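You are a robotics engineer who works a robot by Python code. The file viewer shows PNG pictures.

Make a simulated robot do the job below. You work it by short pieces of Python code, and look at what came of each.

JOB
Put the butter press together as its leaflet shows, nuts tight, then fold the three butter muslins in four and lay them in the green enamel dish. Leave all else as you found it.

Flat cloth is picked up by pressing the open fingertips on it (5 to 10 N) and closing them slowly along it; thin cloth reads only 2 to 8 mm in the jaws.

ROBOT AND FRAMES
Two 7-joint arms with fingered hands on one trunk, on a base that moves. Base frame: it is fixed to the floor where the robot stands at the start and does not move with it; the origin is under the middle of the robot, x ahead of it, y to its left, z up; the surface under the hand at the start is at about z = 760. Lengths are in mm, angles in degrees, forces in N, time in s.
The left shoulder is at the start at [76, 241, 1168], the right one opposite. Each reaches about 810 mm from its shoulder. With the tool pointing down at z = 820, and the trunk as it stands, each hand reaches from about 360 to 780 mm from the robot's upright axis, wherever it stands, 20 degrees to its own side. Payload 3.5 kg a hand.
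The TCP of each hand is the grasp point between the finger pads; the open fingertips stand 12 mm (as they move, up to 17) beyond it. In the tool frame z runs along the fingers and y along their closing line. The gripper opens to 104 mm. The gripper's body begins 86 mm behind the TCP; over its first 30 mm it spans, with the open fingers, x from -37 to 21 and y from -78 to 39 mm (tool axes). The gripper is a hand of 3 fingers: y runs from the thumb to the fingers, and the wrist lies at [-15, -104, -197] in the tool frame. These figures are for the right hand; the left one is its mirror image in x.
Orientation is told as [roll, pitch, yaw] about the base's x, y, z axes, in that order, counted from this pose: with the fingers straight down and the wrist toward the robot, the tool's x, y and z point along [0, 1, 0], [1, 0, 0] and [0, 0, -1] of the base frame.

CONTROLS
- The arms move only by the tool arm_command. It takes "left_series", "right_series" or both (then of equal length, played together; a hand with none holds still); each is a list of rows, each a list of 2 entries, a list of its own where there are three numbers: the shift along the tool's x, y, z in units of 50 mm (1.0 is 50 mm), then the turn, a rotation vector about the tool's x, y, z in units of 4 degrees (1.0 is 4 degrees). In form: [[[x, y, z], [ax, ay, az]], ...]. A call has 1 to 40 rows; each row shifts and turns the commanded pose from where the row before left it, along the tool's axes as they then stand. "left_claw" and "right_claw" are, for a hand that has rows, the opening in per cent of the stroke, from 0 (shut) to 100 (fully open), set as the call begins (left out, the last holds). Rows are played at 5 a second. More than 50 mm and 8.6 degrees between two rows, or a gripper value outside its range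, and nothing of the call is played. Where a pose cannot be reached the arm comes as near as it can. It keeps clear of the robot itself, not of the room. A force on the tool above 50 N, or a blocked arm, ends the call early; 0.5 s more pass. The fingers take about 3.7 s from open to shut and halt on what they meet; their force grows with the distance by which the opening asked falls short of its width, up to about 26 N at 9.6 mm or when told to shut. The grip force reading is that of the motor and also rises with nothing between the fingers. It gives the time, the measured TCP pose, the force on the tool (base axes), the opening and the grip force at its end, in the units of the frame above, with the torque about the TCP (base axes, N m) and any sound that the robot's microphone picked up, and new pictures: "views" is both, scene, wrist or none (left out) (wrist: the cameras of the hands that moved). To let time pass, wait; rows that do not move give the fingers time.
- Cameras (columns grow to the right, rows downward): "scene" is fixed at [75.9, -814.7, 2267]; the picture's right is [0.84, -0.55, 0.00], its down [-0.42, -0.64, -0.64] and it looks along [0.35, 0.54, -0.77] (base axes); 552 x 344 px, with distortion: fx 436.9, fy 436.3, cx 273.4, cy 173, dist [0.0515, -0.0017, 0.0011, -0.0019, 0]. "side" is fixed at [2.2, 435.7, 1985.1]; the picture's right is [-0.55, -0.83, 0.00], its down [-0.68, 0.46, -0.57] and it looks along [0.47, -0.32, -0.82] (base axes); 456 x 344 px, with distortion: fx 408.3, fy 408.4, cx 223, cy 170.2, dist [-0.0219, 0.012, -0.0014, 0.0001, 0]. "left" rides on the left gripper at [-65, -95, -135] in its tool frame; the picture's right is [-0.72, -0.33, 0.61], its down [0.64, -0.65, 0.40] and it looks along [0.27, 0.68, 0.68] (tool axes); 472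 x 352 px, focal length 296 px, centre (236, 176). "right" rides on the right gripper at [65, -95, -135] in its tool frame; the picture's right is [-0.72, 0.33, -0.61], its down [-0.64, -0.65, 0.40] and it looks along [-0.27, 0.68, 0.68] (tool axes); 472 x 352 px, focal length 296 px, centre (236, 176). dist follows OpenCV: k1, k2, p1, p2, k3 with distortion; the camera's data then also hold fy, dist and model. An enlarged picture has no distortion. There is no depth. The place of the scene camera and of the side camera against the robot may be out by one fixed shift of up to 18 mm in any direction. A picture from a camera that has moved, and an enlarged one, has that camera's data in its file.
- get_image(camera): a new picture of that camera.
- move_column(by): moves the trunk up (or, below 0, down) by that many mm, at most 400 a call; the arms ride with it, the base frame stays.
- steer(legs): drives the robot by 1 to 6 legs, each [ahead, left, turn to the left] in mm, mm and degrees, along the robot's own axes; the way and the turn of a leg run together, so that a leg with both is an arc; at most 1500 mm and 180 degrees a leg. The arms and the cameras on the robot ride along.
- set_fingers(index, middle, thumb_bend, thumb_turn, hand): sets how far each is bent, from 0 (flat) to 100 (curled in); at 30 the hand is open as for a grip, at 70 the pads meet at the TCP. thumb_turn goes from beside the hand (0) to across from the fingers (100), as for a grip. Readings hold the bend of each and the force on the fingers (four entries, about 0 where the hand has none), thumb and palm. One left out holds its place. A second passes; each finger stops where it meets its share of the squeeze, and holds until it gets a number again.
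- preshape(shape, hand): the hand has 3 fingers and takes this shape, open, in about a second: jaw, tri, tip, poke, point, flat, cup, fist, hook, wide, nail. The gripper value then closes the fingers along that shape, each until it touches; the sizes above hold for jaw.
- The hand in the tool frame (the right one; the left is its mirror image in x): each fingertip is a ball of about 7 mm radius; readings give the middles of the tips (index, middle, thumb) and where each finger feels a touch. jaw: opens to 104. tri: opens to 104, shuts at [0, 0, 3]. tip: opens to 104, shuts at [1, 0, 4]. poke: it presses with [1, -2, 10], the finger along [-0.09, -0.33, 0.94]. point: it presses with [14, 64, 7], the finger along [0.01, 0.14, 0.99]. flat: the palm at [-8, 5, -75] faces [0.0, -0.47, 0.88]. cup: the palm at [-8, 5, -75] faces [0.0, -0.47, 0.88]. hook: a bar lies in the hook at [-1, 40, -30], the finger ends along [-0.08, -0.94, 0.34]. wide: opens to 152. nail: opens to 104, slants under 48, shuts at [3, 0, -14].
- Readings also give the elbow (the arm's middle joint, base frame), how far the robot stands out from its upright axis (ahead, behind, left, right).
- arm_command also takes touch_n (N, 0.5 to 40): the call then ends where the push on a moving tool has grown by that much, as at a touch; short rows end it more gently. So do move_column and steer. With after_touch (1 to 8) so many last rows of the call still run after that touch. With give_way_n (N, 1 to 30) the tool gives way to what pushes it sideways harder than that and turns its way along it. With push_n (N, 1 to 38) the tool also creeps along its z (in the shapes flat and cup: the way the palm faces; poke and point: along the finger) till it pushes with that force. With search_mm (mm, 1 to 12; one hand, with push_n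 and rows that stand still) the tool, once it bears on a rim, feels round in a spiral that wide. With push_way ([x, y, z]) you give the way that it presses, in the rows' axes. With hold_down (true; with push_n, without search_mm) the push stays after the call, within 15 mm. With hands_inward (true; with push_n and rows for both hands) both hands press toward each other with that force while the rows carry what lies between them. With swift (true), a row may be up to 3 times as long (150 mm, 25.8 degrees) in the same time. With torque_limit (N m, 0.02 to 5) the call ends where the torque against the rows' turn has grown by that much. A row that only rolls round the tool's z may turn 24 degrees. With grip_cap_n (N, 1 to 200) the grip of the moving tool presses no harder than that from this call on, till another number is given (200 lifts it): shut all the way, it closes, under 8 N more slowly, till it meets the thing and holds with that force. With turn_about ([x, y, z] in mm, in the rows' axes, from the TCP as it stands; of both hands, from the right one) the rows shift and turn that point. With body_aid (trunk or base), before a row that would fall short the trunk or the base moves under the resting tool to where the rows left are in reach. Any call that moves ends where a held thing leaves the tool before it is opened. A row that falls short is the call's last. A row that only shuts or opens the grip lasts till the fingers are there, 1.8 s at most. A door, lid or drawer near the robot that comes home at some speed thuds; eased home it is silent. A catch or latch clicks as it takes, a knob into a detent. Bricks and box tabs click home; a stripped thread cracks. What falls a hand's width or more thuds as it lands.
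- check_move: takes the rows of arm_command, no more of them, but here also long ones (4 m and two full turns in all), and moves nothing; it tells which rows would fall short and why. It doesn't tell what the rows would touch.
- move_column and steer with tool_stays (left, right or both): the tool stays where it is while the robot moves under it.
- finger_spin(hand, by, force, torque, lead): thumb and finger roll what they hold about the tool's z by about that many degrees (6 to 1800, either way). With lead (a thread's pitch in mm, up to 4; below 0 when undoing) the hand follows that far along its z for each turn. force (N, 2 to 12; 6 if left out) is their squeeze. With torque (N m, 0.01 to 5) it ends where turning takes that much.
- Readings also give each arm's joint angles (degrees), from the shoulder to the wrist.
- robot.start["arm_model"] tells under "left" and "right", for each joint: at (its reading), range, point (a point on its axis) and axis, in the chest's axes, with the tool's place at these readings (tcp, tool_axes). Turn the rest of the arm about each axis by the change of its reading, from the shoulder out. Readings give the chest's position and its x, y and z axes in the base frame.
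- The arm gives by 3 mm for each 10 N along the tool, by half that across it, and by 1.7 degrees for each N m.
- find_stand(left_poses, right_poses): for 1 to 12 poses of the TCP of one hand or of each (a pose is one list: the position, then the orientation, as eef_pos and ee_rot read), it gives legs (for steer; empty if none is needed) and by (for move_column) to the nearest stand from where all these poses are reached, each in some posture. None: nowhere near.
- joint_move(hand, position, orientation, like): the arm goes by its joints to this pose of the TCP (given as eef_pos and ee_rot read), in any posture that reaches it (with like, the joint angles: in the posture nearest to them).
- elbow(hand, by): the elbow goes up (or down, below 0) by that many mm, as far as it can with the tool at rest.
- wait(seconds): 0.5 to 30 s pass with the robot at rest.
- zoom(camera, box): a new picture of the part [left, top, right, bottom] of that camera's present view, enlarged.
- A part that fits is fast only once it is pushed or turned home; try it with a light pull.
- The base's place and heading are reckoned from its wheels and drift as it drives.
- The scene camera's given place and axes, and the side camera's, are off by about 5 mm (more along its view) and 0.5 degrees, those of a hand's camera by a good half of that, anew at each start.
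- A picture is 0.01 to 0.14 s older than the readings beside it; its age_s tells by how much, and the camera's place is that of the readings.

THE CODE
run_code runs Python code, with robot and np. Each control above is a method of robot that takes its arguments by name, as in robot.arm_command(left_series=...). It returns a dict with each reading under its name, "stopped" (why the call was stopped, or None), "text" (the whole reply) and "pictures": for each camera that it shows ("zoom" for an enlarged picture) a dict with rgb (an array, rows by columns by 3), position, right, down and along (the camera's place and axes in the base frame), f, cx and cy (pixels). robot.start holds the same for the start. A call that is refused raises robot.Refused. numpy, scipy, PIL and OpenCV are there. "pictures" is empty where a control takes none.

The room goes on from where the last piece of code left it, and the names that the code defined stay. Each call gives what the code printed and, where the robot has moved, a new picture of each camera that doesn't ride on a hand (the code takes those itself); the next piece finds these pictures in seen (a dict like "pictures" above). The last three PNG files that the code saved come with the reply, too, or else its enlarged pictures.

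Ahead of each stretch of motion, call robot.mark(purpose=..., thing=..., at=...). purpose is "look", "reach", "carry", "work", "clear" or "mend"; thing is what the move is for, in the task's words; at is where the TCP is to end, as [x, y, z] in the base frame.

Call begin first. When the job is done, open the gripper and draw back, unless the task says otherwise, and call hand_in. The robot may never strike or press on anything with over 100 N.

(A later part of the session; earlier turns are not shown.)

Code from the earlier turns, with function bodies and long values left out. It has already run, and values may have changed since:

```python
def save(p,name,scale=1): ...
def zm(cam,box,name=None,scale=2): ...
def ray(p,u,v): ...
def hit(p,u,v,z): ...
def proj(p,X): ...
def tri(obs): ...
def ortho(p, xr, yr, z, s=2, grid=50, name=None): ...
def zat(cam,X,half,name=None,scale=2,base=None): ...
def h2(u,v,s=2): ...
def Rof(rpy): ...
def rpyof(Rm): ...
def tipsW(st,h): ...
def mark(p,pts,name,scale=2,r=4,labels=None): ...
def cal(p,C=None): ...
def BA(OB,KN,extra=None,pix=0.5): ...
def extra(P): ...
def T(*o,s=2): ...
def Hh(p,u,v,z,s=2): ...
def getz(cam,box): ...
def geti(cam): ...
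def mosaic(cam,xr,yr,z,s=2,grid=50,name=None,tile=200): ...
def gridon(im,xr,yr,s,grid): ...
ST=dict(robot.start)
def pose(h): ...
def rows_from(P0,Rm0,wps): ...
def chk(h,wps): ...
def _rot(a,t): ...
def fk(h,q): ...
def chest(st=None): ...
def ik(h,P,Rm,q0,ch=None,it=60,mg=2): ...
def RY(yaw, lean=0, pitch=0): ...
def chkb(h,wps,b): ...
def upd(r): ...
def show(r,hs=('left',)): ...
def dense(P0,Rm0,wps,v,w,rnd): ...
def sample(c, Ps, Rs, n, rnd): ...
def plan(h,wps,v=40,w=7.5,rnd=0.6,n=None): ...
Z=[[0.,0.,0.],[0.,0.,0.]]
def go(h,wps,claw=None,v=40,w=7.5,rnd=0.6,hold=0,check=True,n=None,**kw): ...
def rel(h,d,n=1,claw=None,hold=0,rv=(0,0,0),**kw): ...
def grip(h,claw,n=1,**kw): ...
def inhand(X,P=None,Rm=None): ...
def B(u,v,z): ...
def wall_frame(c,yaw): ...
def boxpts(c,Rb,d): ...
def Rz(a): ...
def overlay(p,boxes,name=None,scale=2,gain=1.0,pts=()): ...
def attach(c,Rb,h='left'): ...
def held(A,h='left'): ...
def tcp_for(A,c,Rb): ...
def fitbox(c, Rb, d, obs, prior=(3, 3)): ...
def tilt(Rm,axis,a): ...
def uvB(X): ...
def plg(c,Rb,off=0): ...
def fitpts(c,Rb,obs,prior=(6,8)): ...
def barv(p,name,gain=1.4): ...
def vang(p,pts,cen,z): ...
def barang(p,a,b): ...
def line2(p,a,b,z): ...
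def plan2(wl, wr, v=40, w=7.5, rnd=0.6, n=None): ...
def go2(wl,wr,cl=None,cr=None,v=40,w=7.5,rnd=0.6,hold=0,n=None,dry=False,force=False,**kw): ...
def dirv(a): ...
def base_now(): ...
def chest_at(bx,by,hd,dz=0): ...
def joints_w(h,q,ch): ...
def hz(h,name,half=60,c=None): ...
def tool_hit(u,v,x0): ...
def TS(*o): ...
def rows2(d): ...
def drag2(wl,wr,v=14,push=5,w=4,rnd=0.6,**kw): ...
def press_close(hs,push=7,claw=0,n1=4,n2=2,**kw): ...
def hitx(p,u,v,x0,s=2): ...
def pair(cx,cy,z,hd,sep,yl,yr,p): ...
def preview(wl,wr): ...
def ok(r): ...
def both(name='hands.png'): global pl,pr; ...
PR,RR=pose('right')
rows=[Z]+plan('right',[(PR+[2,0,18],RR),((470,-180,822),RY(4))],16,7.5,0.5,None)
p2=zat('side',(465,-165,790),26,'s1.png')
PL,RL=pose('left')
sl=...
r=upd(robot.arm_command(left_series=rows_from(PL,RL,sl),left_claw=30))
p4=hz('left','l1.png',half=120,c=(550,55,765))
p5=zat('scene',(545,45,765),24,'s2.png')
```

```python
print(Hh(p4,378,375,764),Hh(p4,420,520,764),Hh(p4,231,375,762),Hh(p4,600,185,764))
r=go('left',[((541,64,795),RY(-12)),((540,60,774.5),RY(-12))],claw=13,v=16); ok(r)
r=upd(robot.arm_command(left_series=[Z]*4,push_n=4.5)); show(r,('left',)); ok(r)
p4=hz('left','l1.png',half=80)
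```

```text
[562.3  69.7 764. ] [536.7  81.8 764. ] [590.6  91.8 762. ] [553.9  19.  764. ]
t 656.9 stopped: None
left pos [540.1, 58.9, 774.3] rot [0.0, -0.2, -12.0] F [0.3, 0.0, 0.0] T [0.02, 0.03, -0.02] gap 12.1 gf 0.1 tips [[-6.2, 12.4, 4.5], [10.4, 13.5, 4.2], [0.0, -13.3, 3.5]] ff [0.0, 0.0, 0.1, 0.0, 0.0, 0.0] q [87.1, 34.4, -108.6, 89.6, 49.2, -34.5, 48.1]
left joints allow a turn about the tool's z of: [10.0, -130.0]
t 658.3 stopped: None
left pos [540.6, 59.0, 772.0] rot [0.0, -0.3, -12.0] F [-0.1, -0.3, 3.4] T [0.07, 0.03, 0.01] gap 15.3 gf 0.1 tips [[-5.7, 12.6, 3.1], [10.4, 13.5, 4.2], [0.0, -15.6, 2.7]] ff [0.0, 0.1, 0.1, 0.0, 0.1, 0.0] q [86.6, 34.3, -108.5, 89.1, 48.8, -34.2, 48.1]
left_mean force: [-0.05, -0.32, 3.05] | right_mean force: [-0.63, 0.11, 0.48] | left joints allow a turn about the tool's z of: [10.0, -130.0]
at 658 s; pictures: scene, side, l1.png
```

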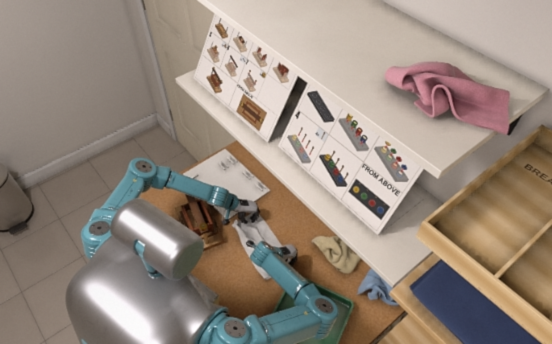

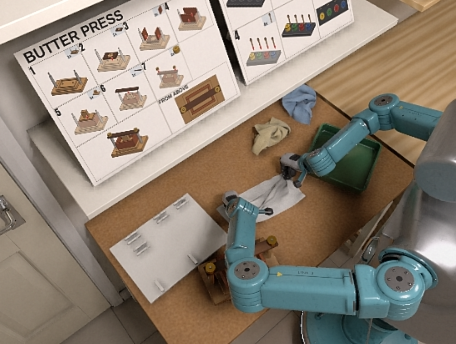

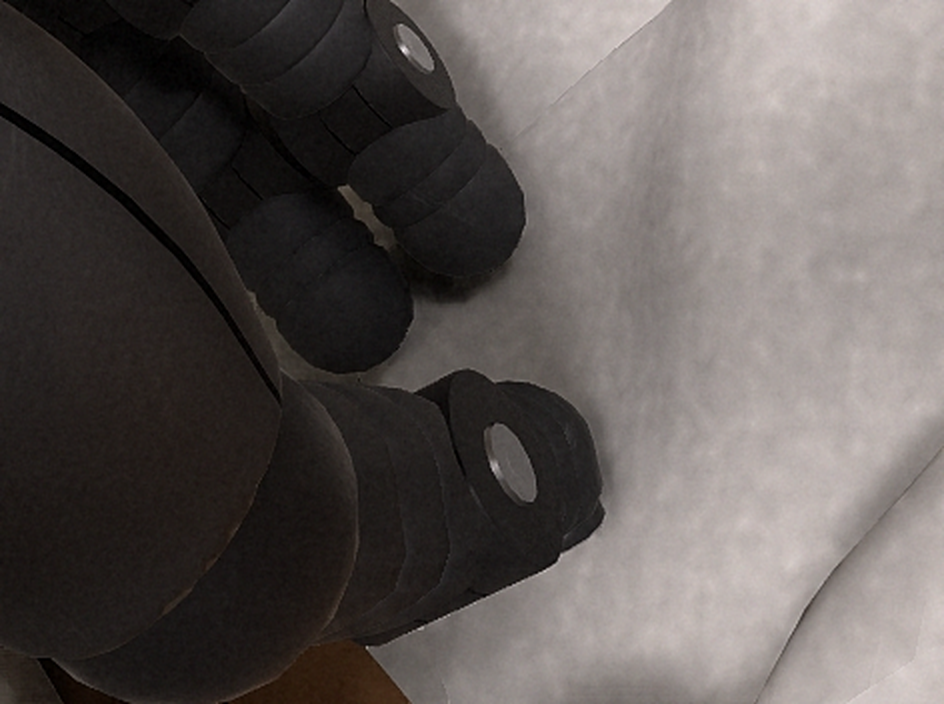

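```python
PL,RL=pose('left')
r=drag2([(PL+[23,20,0],RY(-2))],None,v=7,push=4); ok(r)
a=mosaic('side',(420,640),(-240,140),762,s=2.5,grid=50,name='m_side.png')
b=mosaic('scene',(420,640),(-240,140),762,s=2.5,grid=50,name='m_scene.png')
both()
```

```text
t 659.9 stopped: None
left pos [562.5, 77.4, 772.0] rot [-0.4, 0.2, -2.5] F [-1.4, -2.7, 4.7] T [0.07, 0.04, 0.01] gap 10.3 gf 0.9 tips [[-6.4, 11.2, 4.0], [10.9, 11.4, 3.1], [-0.6, -11.0, 2.7]] ff [0.1, 0.0, 0.0, 0.0, 0.0, 0.0] q [85.3, 31.9, -105.6, 83.5, 48.2, -38.3, 53.8]
left joints allow a turn about the tool's z of: [10.0, -110.0]
elbows [239.0, 224.0, 1087.0] [465.0, -473.0, 1017.0]
at 660 s; pictures: scene, side, m_side.png, m_scene.png, hands.png
```

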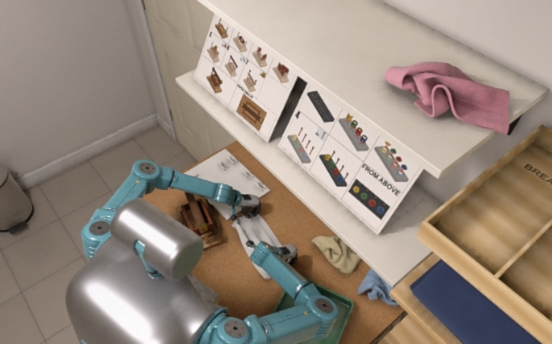

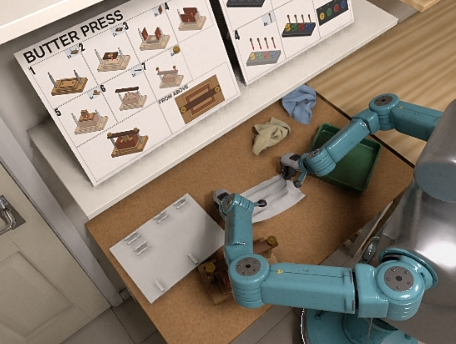

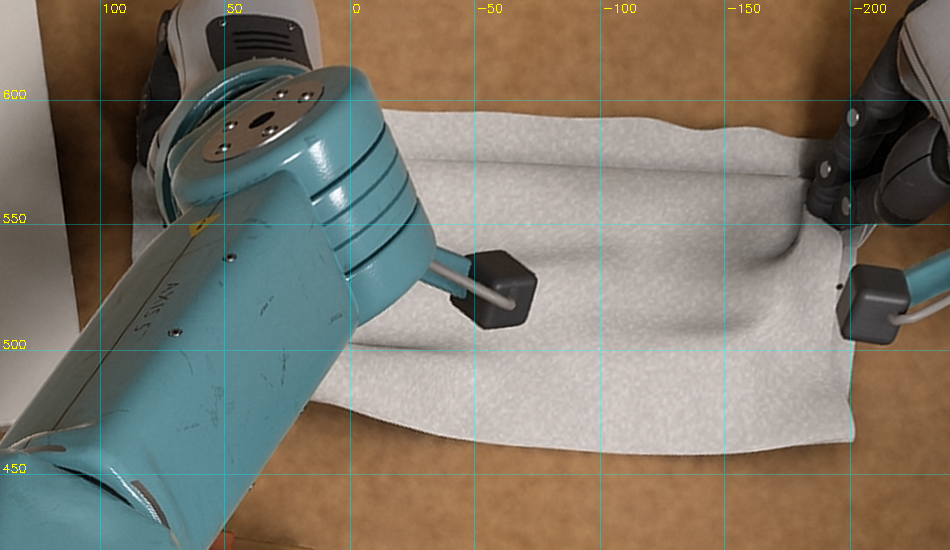

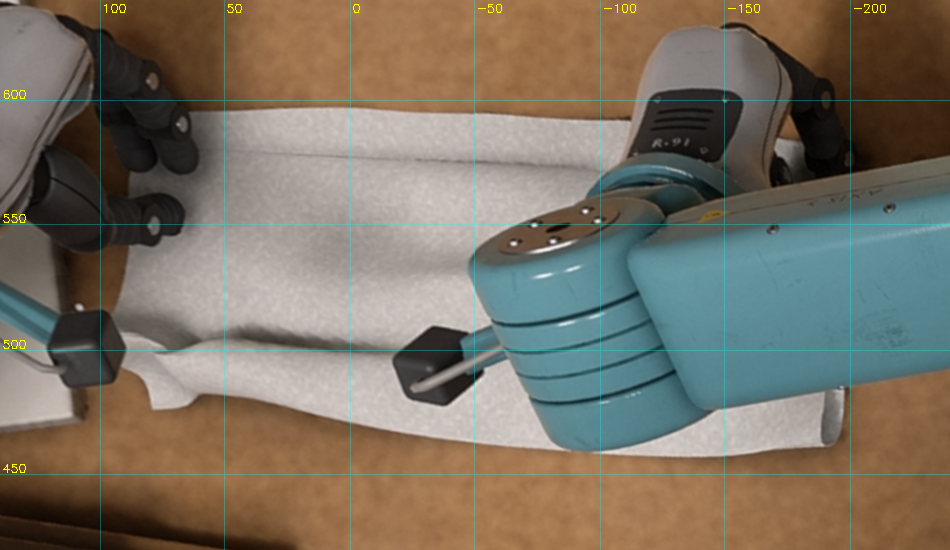

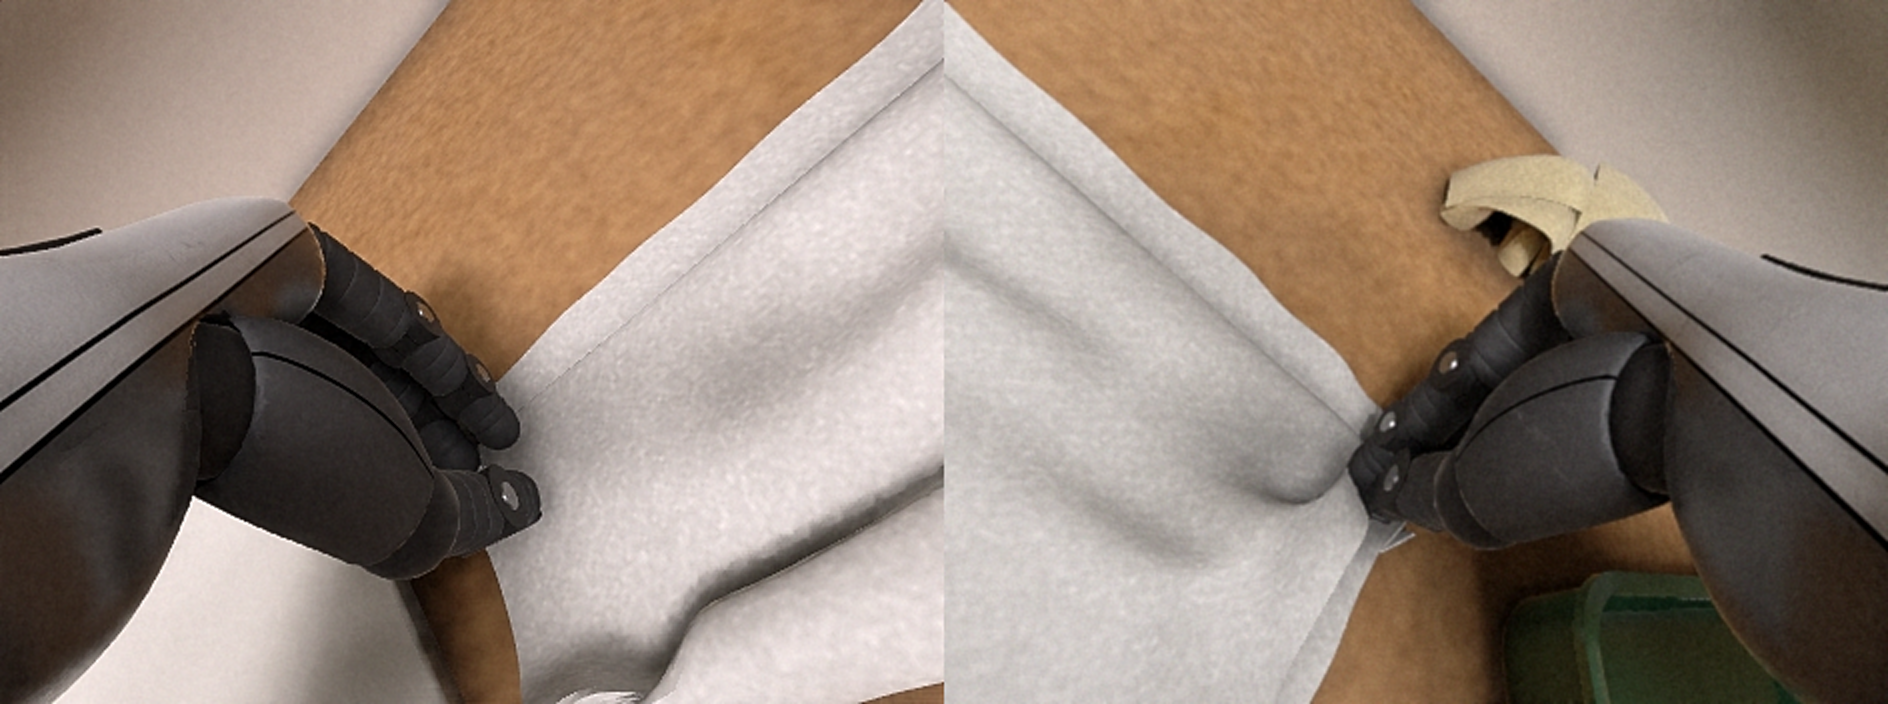

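```python
robot.mark(purpose='reach',thing='grey butter muslin',at=[567,-53,775])
PL,RL=pose('left'); PR,RR=pose('right')
wl=[(PL+[0,0,5],RL),(PL+[-4,-3,26],RL),((515,10,822),RY(0)),((471,-53,806),RY(3))]
wr=[(PR+[0,0,1],RR),(PR+[0,0,24],RY(4)),((566,-115,818),RY(45,-3)),((567,-53,800),RY(80,-8))]
preview(wl[2:],wr[2:])
a,S=plan2(wl,wr,v=26,w=8,rnd=0.5)
a={k:[Z]*2+v for k,v in a.items()}
print(len(a['left_series']),robot.check_move(**a)['text'])
# later poses at the dish
DCt=np.array([507.5,-398,0]); U=dirv(-61); V=dirv(29)
def dishpair(v,z,sep=90,yl=-55,yr=19,ln=-8,u=0):
    c=DCt+V*v+U*u+[0,0,z]
    return (c-U*sep/2,RY(yl)),(c+U*sep/2,RY(yr,ln))
W=[dishpair(158,915,yl=-50),dishpair(40,860),dishpair(-62,780)]
preview([w[0] for w in W],[w[1] for w in W])
```

```text
left [515  10 822] [  88.   33. -103.  105.   39.  -57.   71.] 0.0 0.0 [[237.0, 229.0, 1101.0], [411.0, 25.0, 1019.0]]
left [471 -53 806] [  83.   27. -103.  113.   30.  -70.   85.] 0.0 0.0 [[254.0, 203.0, 1075.0], [366.0, -43.0, 1003.0]]
right [ 566 -115  818] [ 80.  31. -93. 100.  42. -55.  58.] 0.0 0.0 [[486.0, -480.0, 1068.0], [510.0, -207.0, 1014.0]]
right [567 -53 800] [ 84.  18. -97.  69.  96. -38. -14.] 0.1 0.0 [[488.0, -410.0, 1076.0], [591.0, -163.0, 993.0]]
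15 every row is in reach
left fingertips at the last pose, as now bent (base frame): [[484.0, -57.0, 800.0], [483.0, -40.0, 801.0], [461.0, -54.0, 801.0]]
right fingertips at the last pose, as now bent (base frame): [[561.0, -54.0, 797.0], [580.0, -53.0, 793.0], [568.0, -58.0, 796.0]]
left [ 624. -282.  915.] [ 93. -21. -90.  40.  91. -50. -11.] 1.6 0.4 [[338.0, -29.0, 1130.0], [566.0, -191.0, 1112.0]]
left [ 521. -339.  860.] [  91.  -17. -102.   68.   76.  -42.   17.] 0.2 0.0 [[338.0, -7.0, 1116.0], [473.0, -245.0, 1057.0]]
left [ 431. -389.  780.] [  79.  -21. -109.   75.   50.  -44.   40.] 0.1 0.0 [[320.0, -34.0, 1057.0], [384.0, -294.0, 977.0]]
right [ 668. -361.  915.] [ 84.  69. -81. 108.  61. -54.  50.] 0.0 0.0 [[414.0, -657.0, 1129.0], [583.0, -435.0, 1108.0]]
right [ 564. -418.  860.] [ 73.  87. -87. 129.  45. -44.  63.] 0.0 0.0 [[336.0, -715.0, 1143.0], [479.0, -492.0, 1053.0]]
right [ 475. -467.  780.] [  61.   95. -103.  133.    3.  -32.   91.] 0.0 0.0 [[297.0, -732.0, 1156.0], [390.0, -542.0, 973.0]]
at 660 s; pictures: scene, side
```

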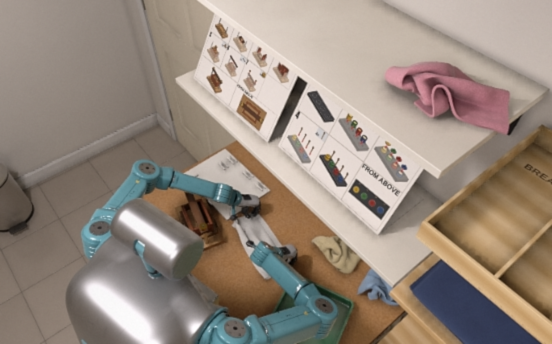

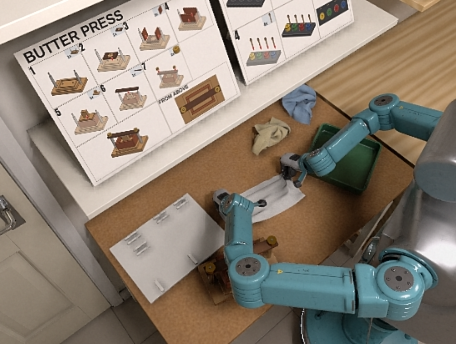

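```python
r=upd(robot.arm_command(**a,left_claw=17,right_claw=33)); show(r,('left','right')); ok(r)
p1=hz('right','r1.png',half=110,c=(570,-53,765))
p4=hz('left','l1.png',half=110,c=(480,-53,770))
b=mosaic('side',(420,640),(-240,140),762,s=2.5,grid=50,name='m_side.png')
```

```text
t 664.6 stopped: None
left pos [472.3, -52.6, 803.7] rot [0.4, -0.3, 3.3] F [0.5, -0.1, 0.8] T [0.05, 0.12, -0.01] gap 18.2 gf 0.1 tips [[-5.9, 16.1, 4.1], [11.2, 15.6, 4.3], [0.0, -17.4, 3.1]] ff [0.0, 0.0, 0.0, 0.0, 0.1, 0.0] q [82.8, 26.6, -103.7, 113.2, 29.2, -70.9, 85.5]
right pos [567.5, -53.3, 799.6] rot [7.9, 0.3, 80.1] F [0.3, -0.2, 0.0] T [0.03, 0.05, 0.01] gap 36.0 gf 0.0 tips [[6.5, 23.8, 4.4], [-10.6, 23.9, 4.0], [-0.1, -24.8, 2.1]] ff [0.1, 0.0, 0.1, 0.0, 0.1, 0.0] q [79.5, 17.6, -89.7, 69.0, 90.0, -43.1, -13.1]
left joints allow a turn about the tool's z of: [50.0, -80.0] | right joints allow a turn about the tool's z of: [130.0, -40.0]
at 665 s; pictures: scene, side, r1.png, l1.png, m_side.png
```

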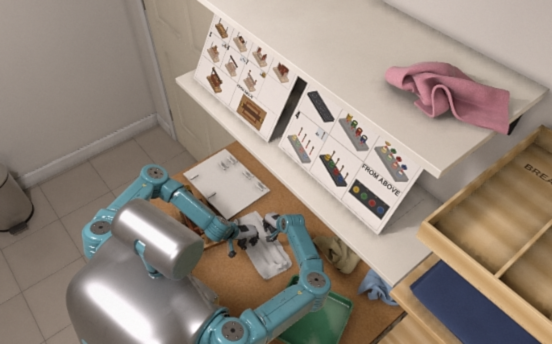

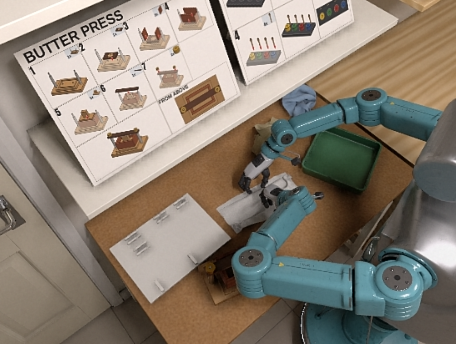

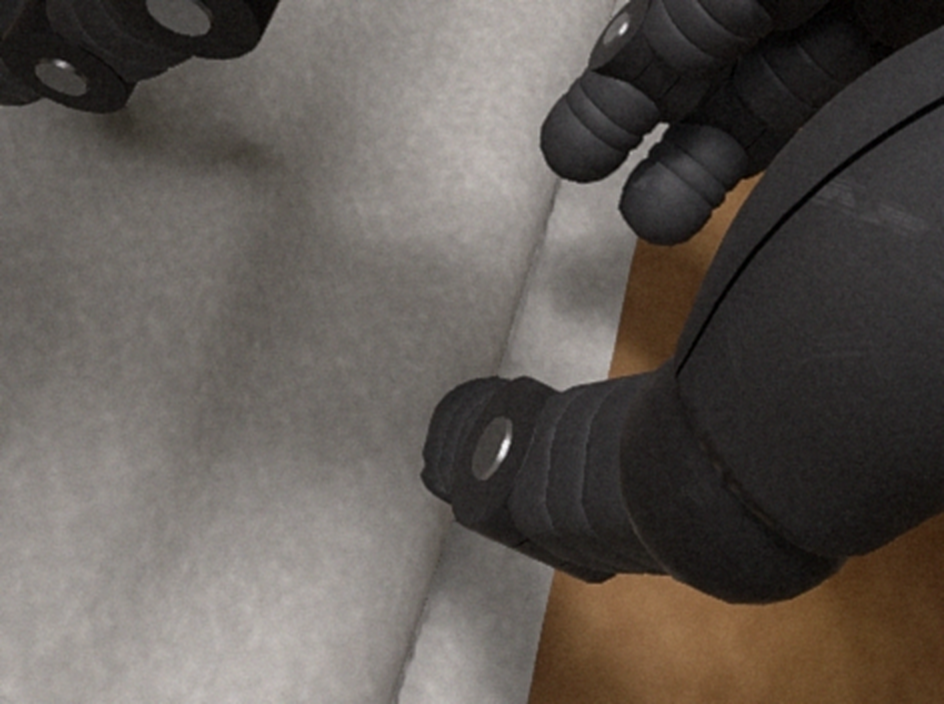

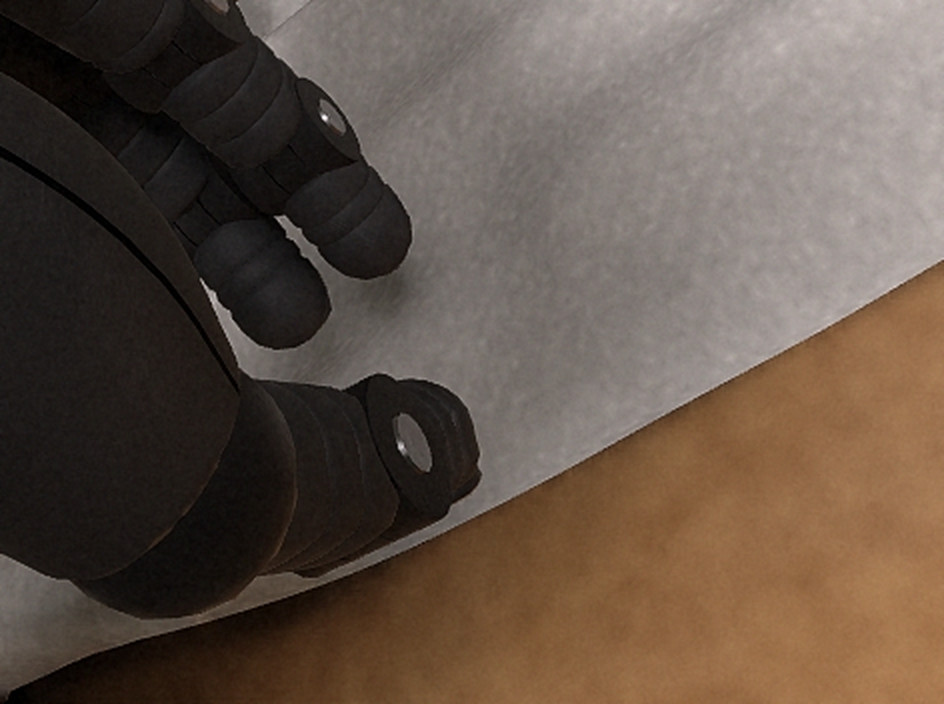

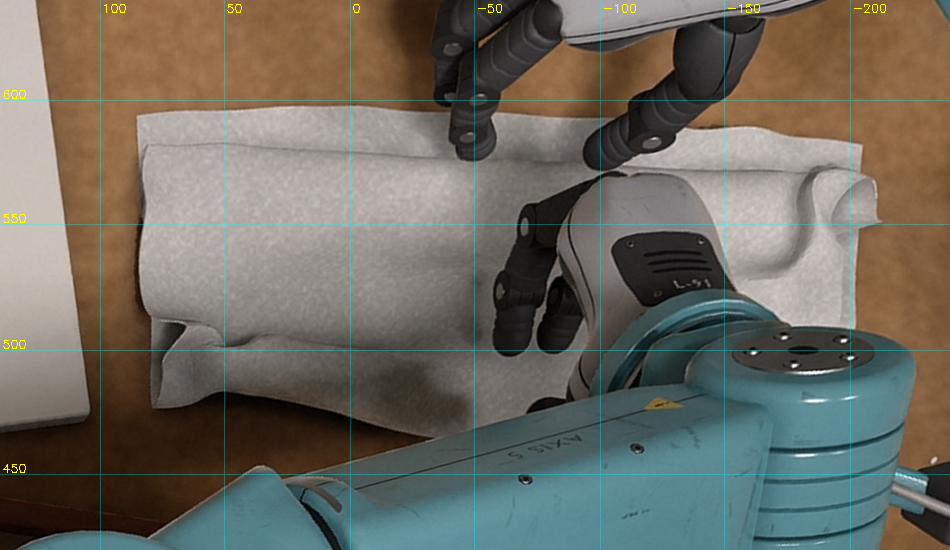

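```python
for uv in [(555,195),(500,370),(440,530),(400,690)]: print('top',Hh(p1,*uv,765))
for uv in [(637,245),(610,375),(552,570),(530,690)]: print('bot',Hh(p1,*uv,761.5))
for uv in [(100,655),(330,582),(480,515),(700,398)]: print('nose',Hh(p4,*uv,768),Hh(p4,*uv,775))
P,Rm=pose('right'); print([(P+Rm@np.array(t)).round(1) for t in ST['right_fingertips']])
P,Rm=pose('left'); print([(P+Rm@np.array(t)).round(1) for t in ST['left_fingertips']])
```

```text
top [576.8 -19.7 765. ]
top [575.3 -53.8 765. ]
top [572.7 -80.1 765. ]
top [ 573.2 -101.4  765. ]
bot [596.2 -19.4 761.5]
bot [596.1 -45.1 761.5]
bot [593.2 -78.5 761.5]
bot [593.7 -95.3 761.5]
nose [474.   36.5 768. ] [470.2  29.9 775. ]
nose [462.  -14.1 768. ] [458.6 -18.6 775. ]
nose [457.9 -42.8 768. ] [454.7 -46.1 775. ]
nose [455.  -80.7 768. ] [451.9 -82.4 775. ]
[array([564.7, -28.7, 796. ]), array([581.4, -31.5, 794.1]), array([563. , -77.7, 797.6])]
[array([488.7, -57.5, 799.6]), array([487.2, -40.5, 799.6]), array([454.9, -53.6, 800.5])]
at 665 s; pictures: none, as the robot has not moved
```

```python
r=go2([((465,-53.5,792),RY(2)),((464,-53.5,774.5),RY(2))],[((569,-53,790),RY(80,-8)),((569,-53,775.5),RY(80,-8))],v=14); ok(r)
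r=upd(robot.arm_command(left_series=[Z]*4,right_series=[Z]*4,push_n=6.5)); show(r,('left','right')); ok(r)
p1=hz('right','r1.png',half=70)
p4=hz('left','l1.png',half=70)
```

```text
t 666.0 stopped: None
left pos [464.1, -53.2, 774.0] rot [-0.2, 0.2, 2.1] F [0.6, -0.4, 0.7] T [0.07, 0.15, 0.01] gap 18.2 gf 0.1 tips [[-5.9, 16.1, 4.1], [11.2, 15.6, 4.3], [0.0, -17.4, 3.1]] ff [0.0, 0.0, 0.1, 0.0, 0.1, 0.1] q [79.1, 27.0, -105.1, 111.3, 25.3, -67.7, 85.5]
right pos [569.1, -52.7, 775.6] rot [8.2, -0.3, 79.6] F [-0.2, 0.5, 0.0] T [-0.06, -0.04, 0.0] gap 36.0 gf 0.0 tips [[6.5, 23.8, 4.4], [-10.6, 23.9, 4.0], [-0.1, -24.8, 2.1]] ff [0.0, 0.1, 0.0, 0.1, 0.0, 0.1] q [76.4, 16.4, -89.0, 65.4, 90.2, -41.0, -16.4]
left joints allow a turn about the tool's z of: [50.0, -90.0] | right joints allow a turn about the tool's z of: [10.0, -30.0]
elbows [248.0, 201.0, 1055.0] [477.0, -408.0, 1044.0]
t 667.1 stopped: None
left pos [464.9, -53.3, 771.4] rot [-0.2, -0.1, 2.2] F [0.0, 0.2, 6.2] T [0.07, -0.02, 0.03] gap 19.3 gf 0.0 tips [[-6.6, 14.9, 4.4], [11.4, 15.0, 4.0], [0.0, -17.4, 3.1]] ff [0.1, 0.0, 0.0, 0.0, 0.0, 0.0] q [78.6, 26.9, -105.1, 110.8, 24.5, -67.4, 85.6]
right pos [569.7, -51.3, 772.9] rot [8.0, -0.6, 79.5] F [2.6, -0.7, 6.3] T [-0.05, -0.02, 0.0] gap 35.8 gf 0.0 tips [[6.5, 23.8, 4.4], [-10.6, 22.9, 2.7], [-0.5, -25.9, 2.9]] ff [0.0, 0.1, 0.0, 0.0, 0.0, 0.0] q [75.9, 16.0, -88.8, 64.7, 90.1, -40.6, -16.9]
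left_mean force: [0.14, -0.22, 4.05] | right_mean force: [1.06, -0.37, 3.94] | left joints allow a turn about the tool's z of: [50.0, -90.0] | right joints allow a turn about the tool's z of: [120.0, -30.0]
at 667 s; pictures: scene, side, r1.png, l1.png
```

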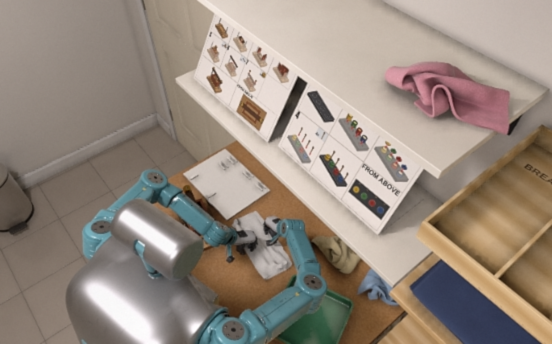

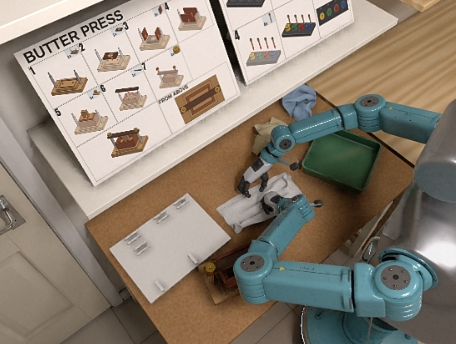

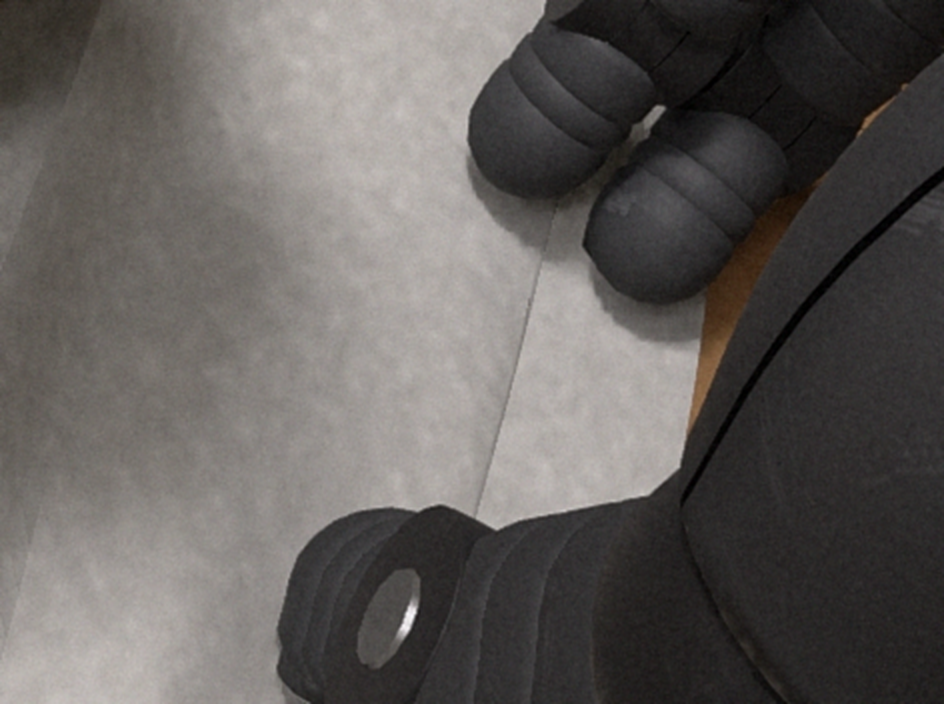

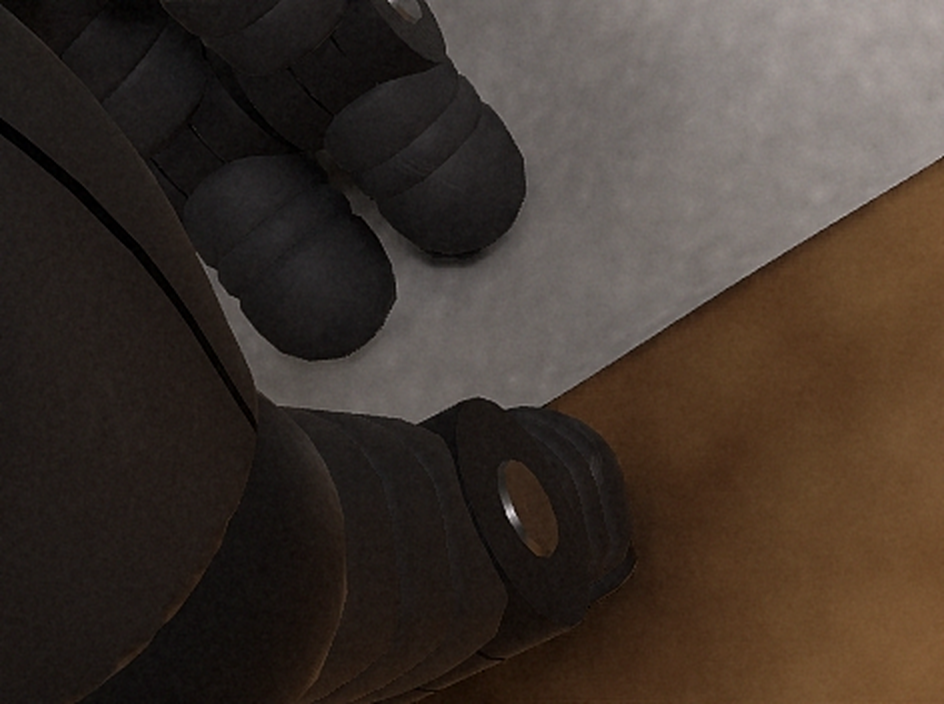

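```python
robot.mark(purpose='reach',thing='grey butter muslin',at=[567,-67,773])
PR,RR=pose('right'); d=-dirv(80)
sr=[(PR+d*min(15,2.5*(i+1)),RR) for i in range(8)]
r=upd(robot.arm_command(left_series=[Z]*8,right_series=rows_from(PR,RR,sr),left_claw=0,right_claw=0,push_n=6.5)); show(r,('left','right')); ok(r)
p1=hz('right','r1.png',half=90)
p4=hz('left','l1.png',half=90)
p2=zat('side',(575,-55,772),22,'s1.png'); p2['cam']='side'
```

```text
t 669.2 stopped: None
left pos [465.4, -52.2, 771.3] rot [-0.2, -0.2, 2.2] F [1.9, 1.4, 5.7] T [0.07, -0.04, 0.07] gap 0.0 gf 26.5 tips [[-8.0, 6.7, 3.9], [9.4, 0.4, 2.8], [-1.3, 1.8, 2.4]] ff [0.1, 0.1, 0.1, 0.0, 0.0, 0.0] q [78.5, 26.9, -105.1, 110.7, 24.4, -67.4, 85.6]
right pos [565.7, -64.7, 773.5] rot [8.1, -0.9, 79.6] F [0.0, 0.8, 9.0] T [-0.01, -0.14, -0.04] gap 7.2 gf 0.0 tips [[6.0, 2.8, 4.4], [-11.5, 29.9, 4.0], [-0.2, -7.4, 3.3]] ff [0.1, 0.8, 0.0, 0.0, 0.1, 0.0] q [75.6, 19.3, -88.9, 69.1, 88.9, -40.1, -15.4]
left_mean force: [2.57, -0.13, 6.01] | right_mean force: [0.33, 2.4, 7.25] | right_touch: [-, [-14.4, 27.3, 11.9], -] | left joints allow a turn about the tool's z of: [50.0, -90.0] | right joints allow a turn about the tool's z of: [130.0, -40.0]
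at 669 s; pictures: scene, side, r1.png, l1.png, s1.png
```

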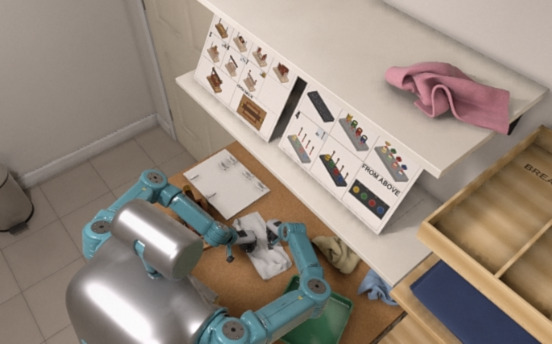

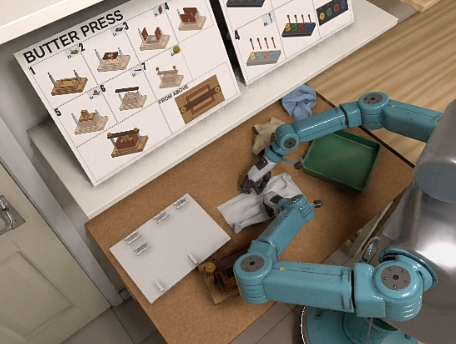

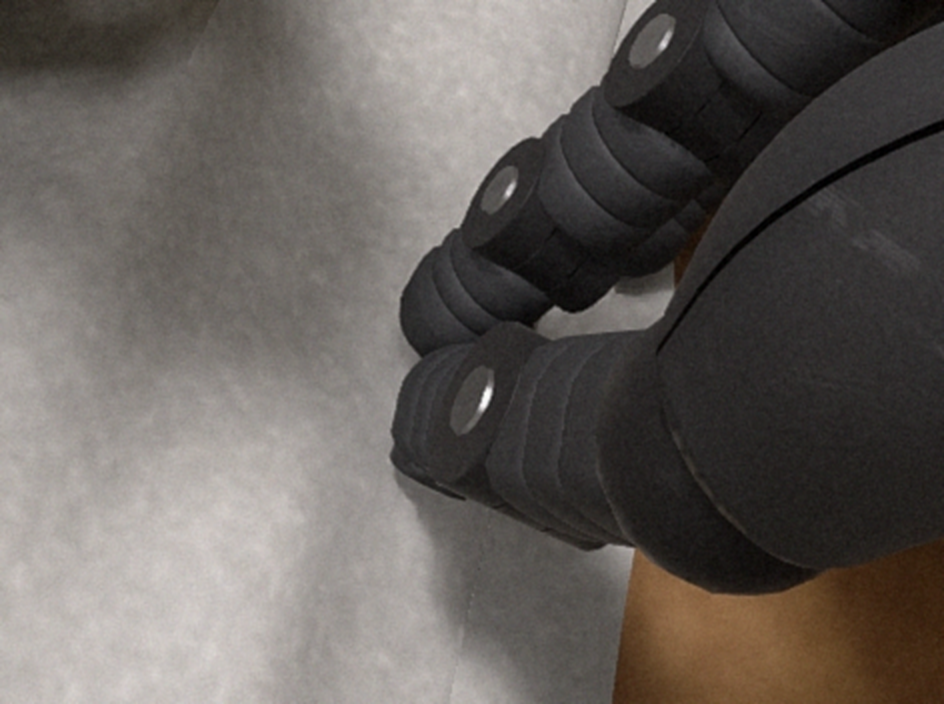

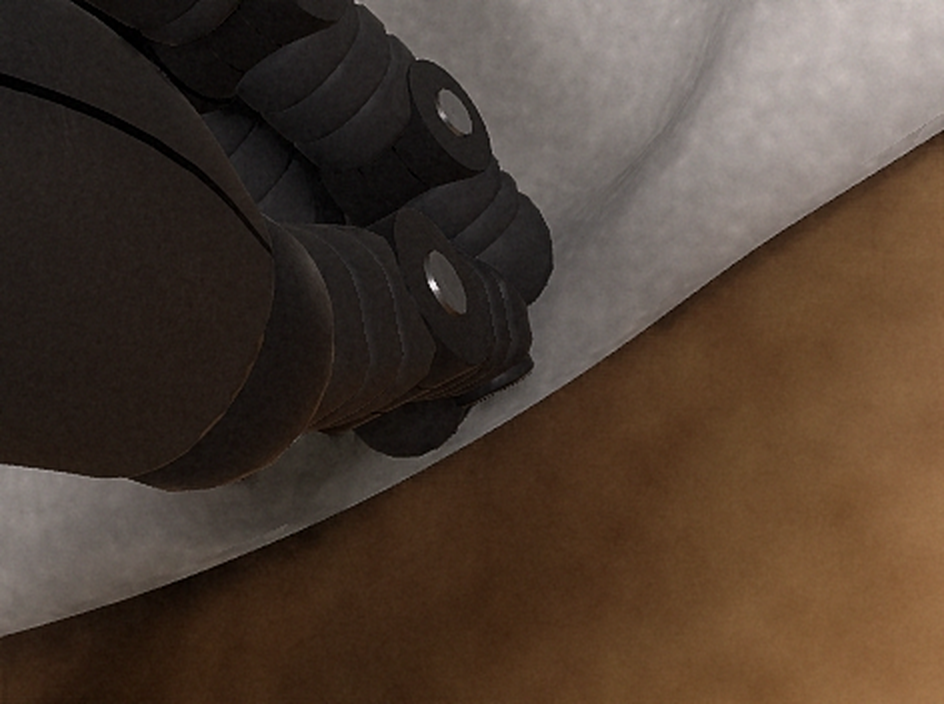

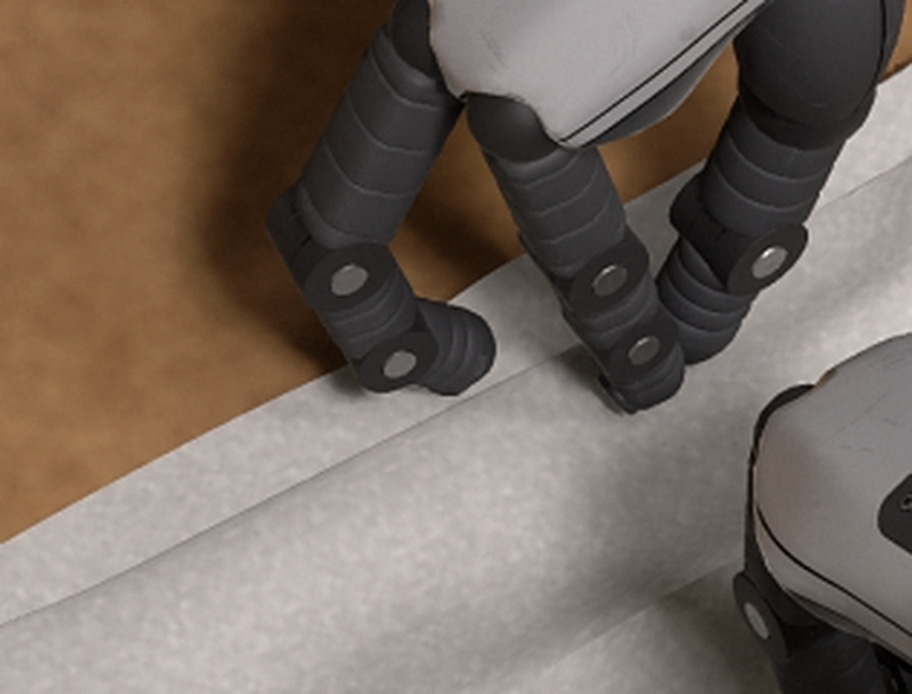

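```python
robot.mark(purpose='mend',thing='grey butter muslin',at=[569,-53,773])
PL,RL=pose('left'); PR,RR=pose('right')
sl=[(PL+[0,0,6],RL),(PL+[0,0,14],RL),(PL+[2,0,20],RL),(PL+[4,0,22],RY(0)),(PL+[6,-1,22],RY(-3)),(PL+[7,-1,22],RY(-5)),(PL+[7,-1,22],RY(-5))]
sr=[(PR+[0,0,5],RR),(PR+[1,3,10],RY(80,-7)),(PR+[2,6,12],RY(80,-5)),(PR+[3,9,12],RY(81,-4)),(PR+[4,11,12],RY(82,-3)),(PR+[4.5,11.7,12],RY(83,-2)),(PR+[4.5,11.7,12],RY(83,-2))]
r=upd(robot.arm_command(left_series=rows_from(PL,RL,sl),right_series=rows_from(PR,RR,sr),left_claw=34,right_claw=38)); show(r,('left','right'))
p1=hz('right','r1.png',half=100,c=(570,-53,765))
p4=hz('left','l1.png',half=100,c=(470,-53,770))
p3=zat('scene',(480,-130,772),26,'s2.png'); p3['cam']='scene'
```

```text
t 670.8 stopped: None
left pos [471.3, -53.9, 790.8] rot [0.1, 0.5, -4.9] F [-0.7, -0.7, -0.2] T [0.1, -0.09, 0.04] gap 33.8 gf 0.1 tips [[-5.9, 25.3, 4.0], [11.6, 24.5, 4.1], [0.2, -25.6, 3.8]] ff [0.0, 0.1, 0.0, 0.1, 0.0, 0.0] q [82.0, 28.3, -104.3, 111.4, 29.8, -62.9, 77.2]
right pos [569.7, -54.9, 780.7] rot [2.1, 0.7, 83.2] F [-0.3, 0.6, 0.8] T [-0.15, -0.06, -0.01] gap 38.5 gf 0.1 tips [[5.9, 25.9, 3.7], [-10.7, 27.7, 5.0], [0.0, -28.4, 2.4]] ff [0.0, 0.0, 0.0, 0.0, 0.1, 0.0] q [78.2, 17.1, -91.1, 69.7, 83.7, -41.1, -13.9]
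left joints allow a turn about the tool's z of: [40.0, -90.0] | right joints allow a turn about the tool's z of: [130.0, -40.0]
at 671 s; pictures: scene, side, r1.png, l1.png, s2.png
```

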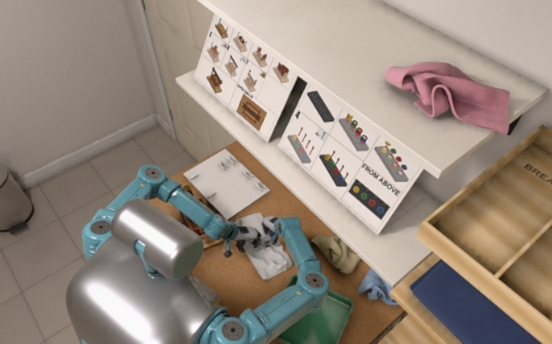

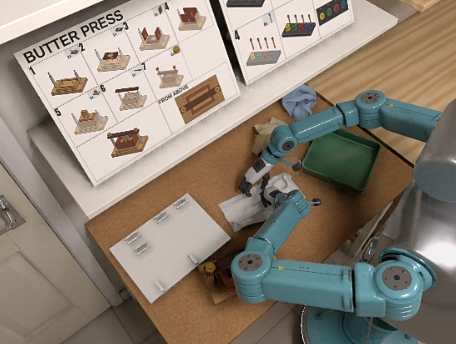

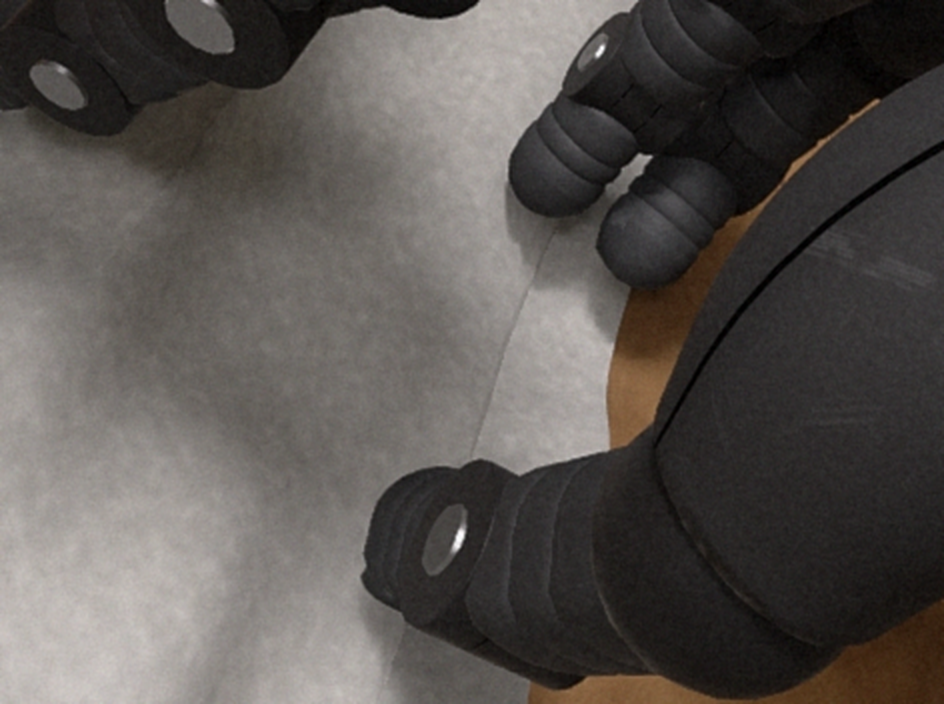

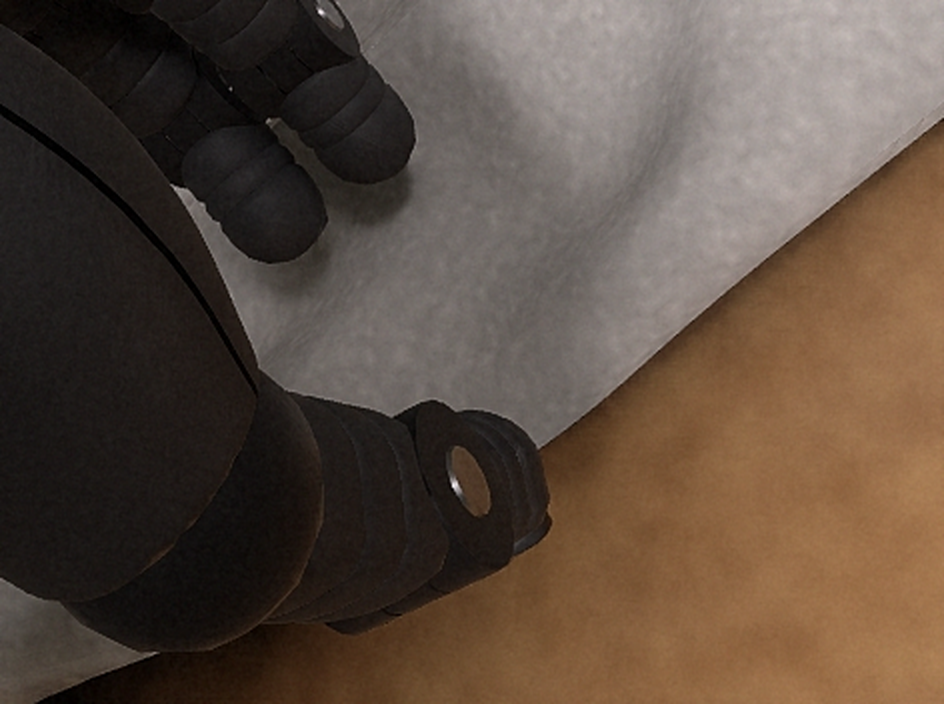

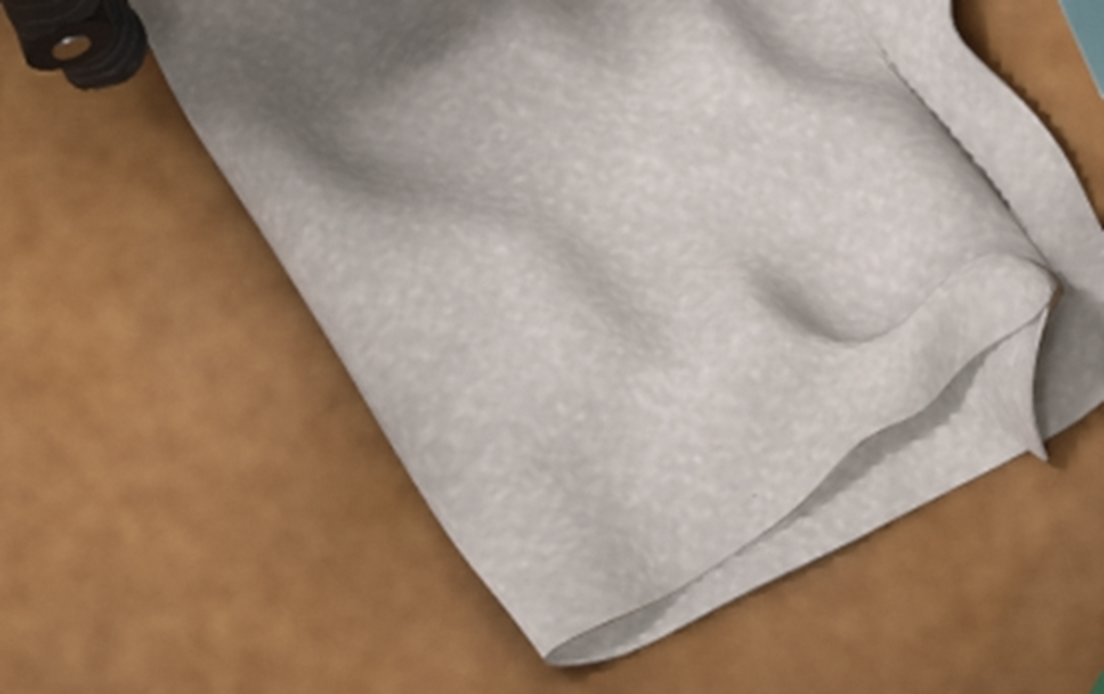

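```python
print([Hh(p1,*uv,765) for uv in [(555,222),(500,360),(470,455),(400,630)]],[Hh(p1,*uv,761.5) for uv in [(630,290),(608,400),(528,700)]])
print([Hh(p4,*uv,768) for uv in [(150,655),(545,445),(700,315)]])
P,Rm=pose('right'); print([(P+Rm@np.array(t)).round(1) for t in ST['right_fingertips']])
r=go('right',[((569.3,-53,774.5),RY(82,-1.5))],v=8); ok(r)
r=upd(robot.arm_command(right_series=[Z]*4,push_n=6)); show(r,('right',)); ok(r)
p1=hz('right','r1.png',half=70)
```

```text
[array([575.8, -27.6, 765. ]), array([574.3, -51.9, 765. ]), array([574.4, -65.9, 765. ]), array([572.8, -89.4, 765. ])] [array([593.1, -28.2, 761.5]), array([594.3, -46.5, 761.5]), array([594.3, -88.9, 761.5])]
[array([470. ,  13.8, 768. ]), array([454.3, -54.2, 768. ]), array([453.8, -80. , 768. ])]
[array([566.8, -28.5, 776.9]), array([583.4, -28.7, 775. ]), array([566.2, -83.1, 778.6])]
t 672.2 stopped: None
right pos [569.7, -52.9, 774.4] rot [1.6, 0.0, 81.8] F [0.5, 0.5, 0.9] T [-0.12, 0.05, 0.04] gap 38.5 gf 0.1 tips [[5.9, 25.9, 3.7], [-10.7, 27.7, 5.0], [0.0, -28.4, 2.4]] ff [0.0, 0.1, 0.0, 0.0, 0.0, 0.0] q [77.5, 17.1, -91.5, 70.0, 81.2, -39.2, -11.2]
right joints allow a turn about the tool's z of: [0.0, -40.0]
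t 673.2 stopped: None
right pos [569.7, -53.1, 773.0] rot [1.6, 0.0, 81.8] F [0.7, 0.2, 6.4] T [-0.28, 0.09, 0.05] gap 39.4 gf 0.0 tips [[5.9, 27.4, 4.8], [-10.7, 27.7, 5.0], [0.0, -28.4, 2.4]] ff [0.0, 0.1, 0.0, 0.0, 0.0, 0.0] q [77.3, 17.0, -91.5, 69.7, 81.2, -39.1, -11.3]
left_mean force: [-0.55, -0.77, -0.23] | right_mean force: [0.52, 0.19, 4.51] | right joints allow a turn about the tool's z of: [0.0, -40.0]
at 673 s; pictures: scene, side, r1.png
```

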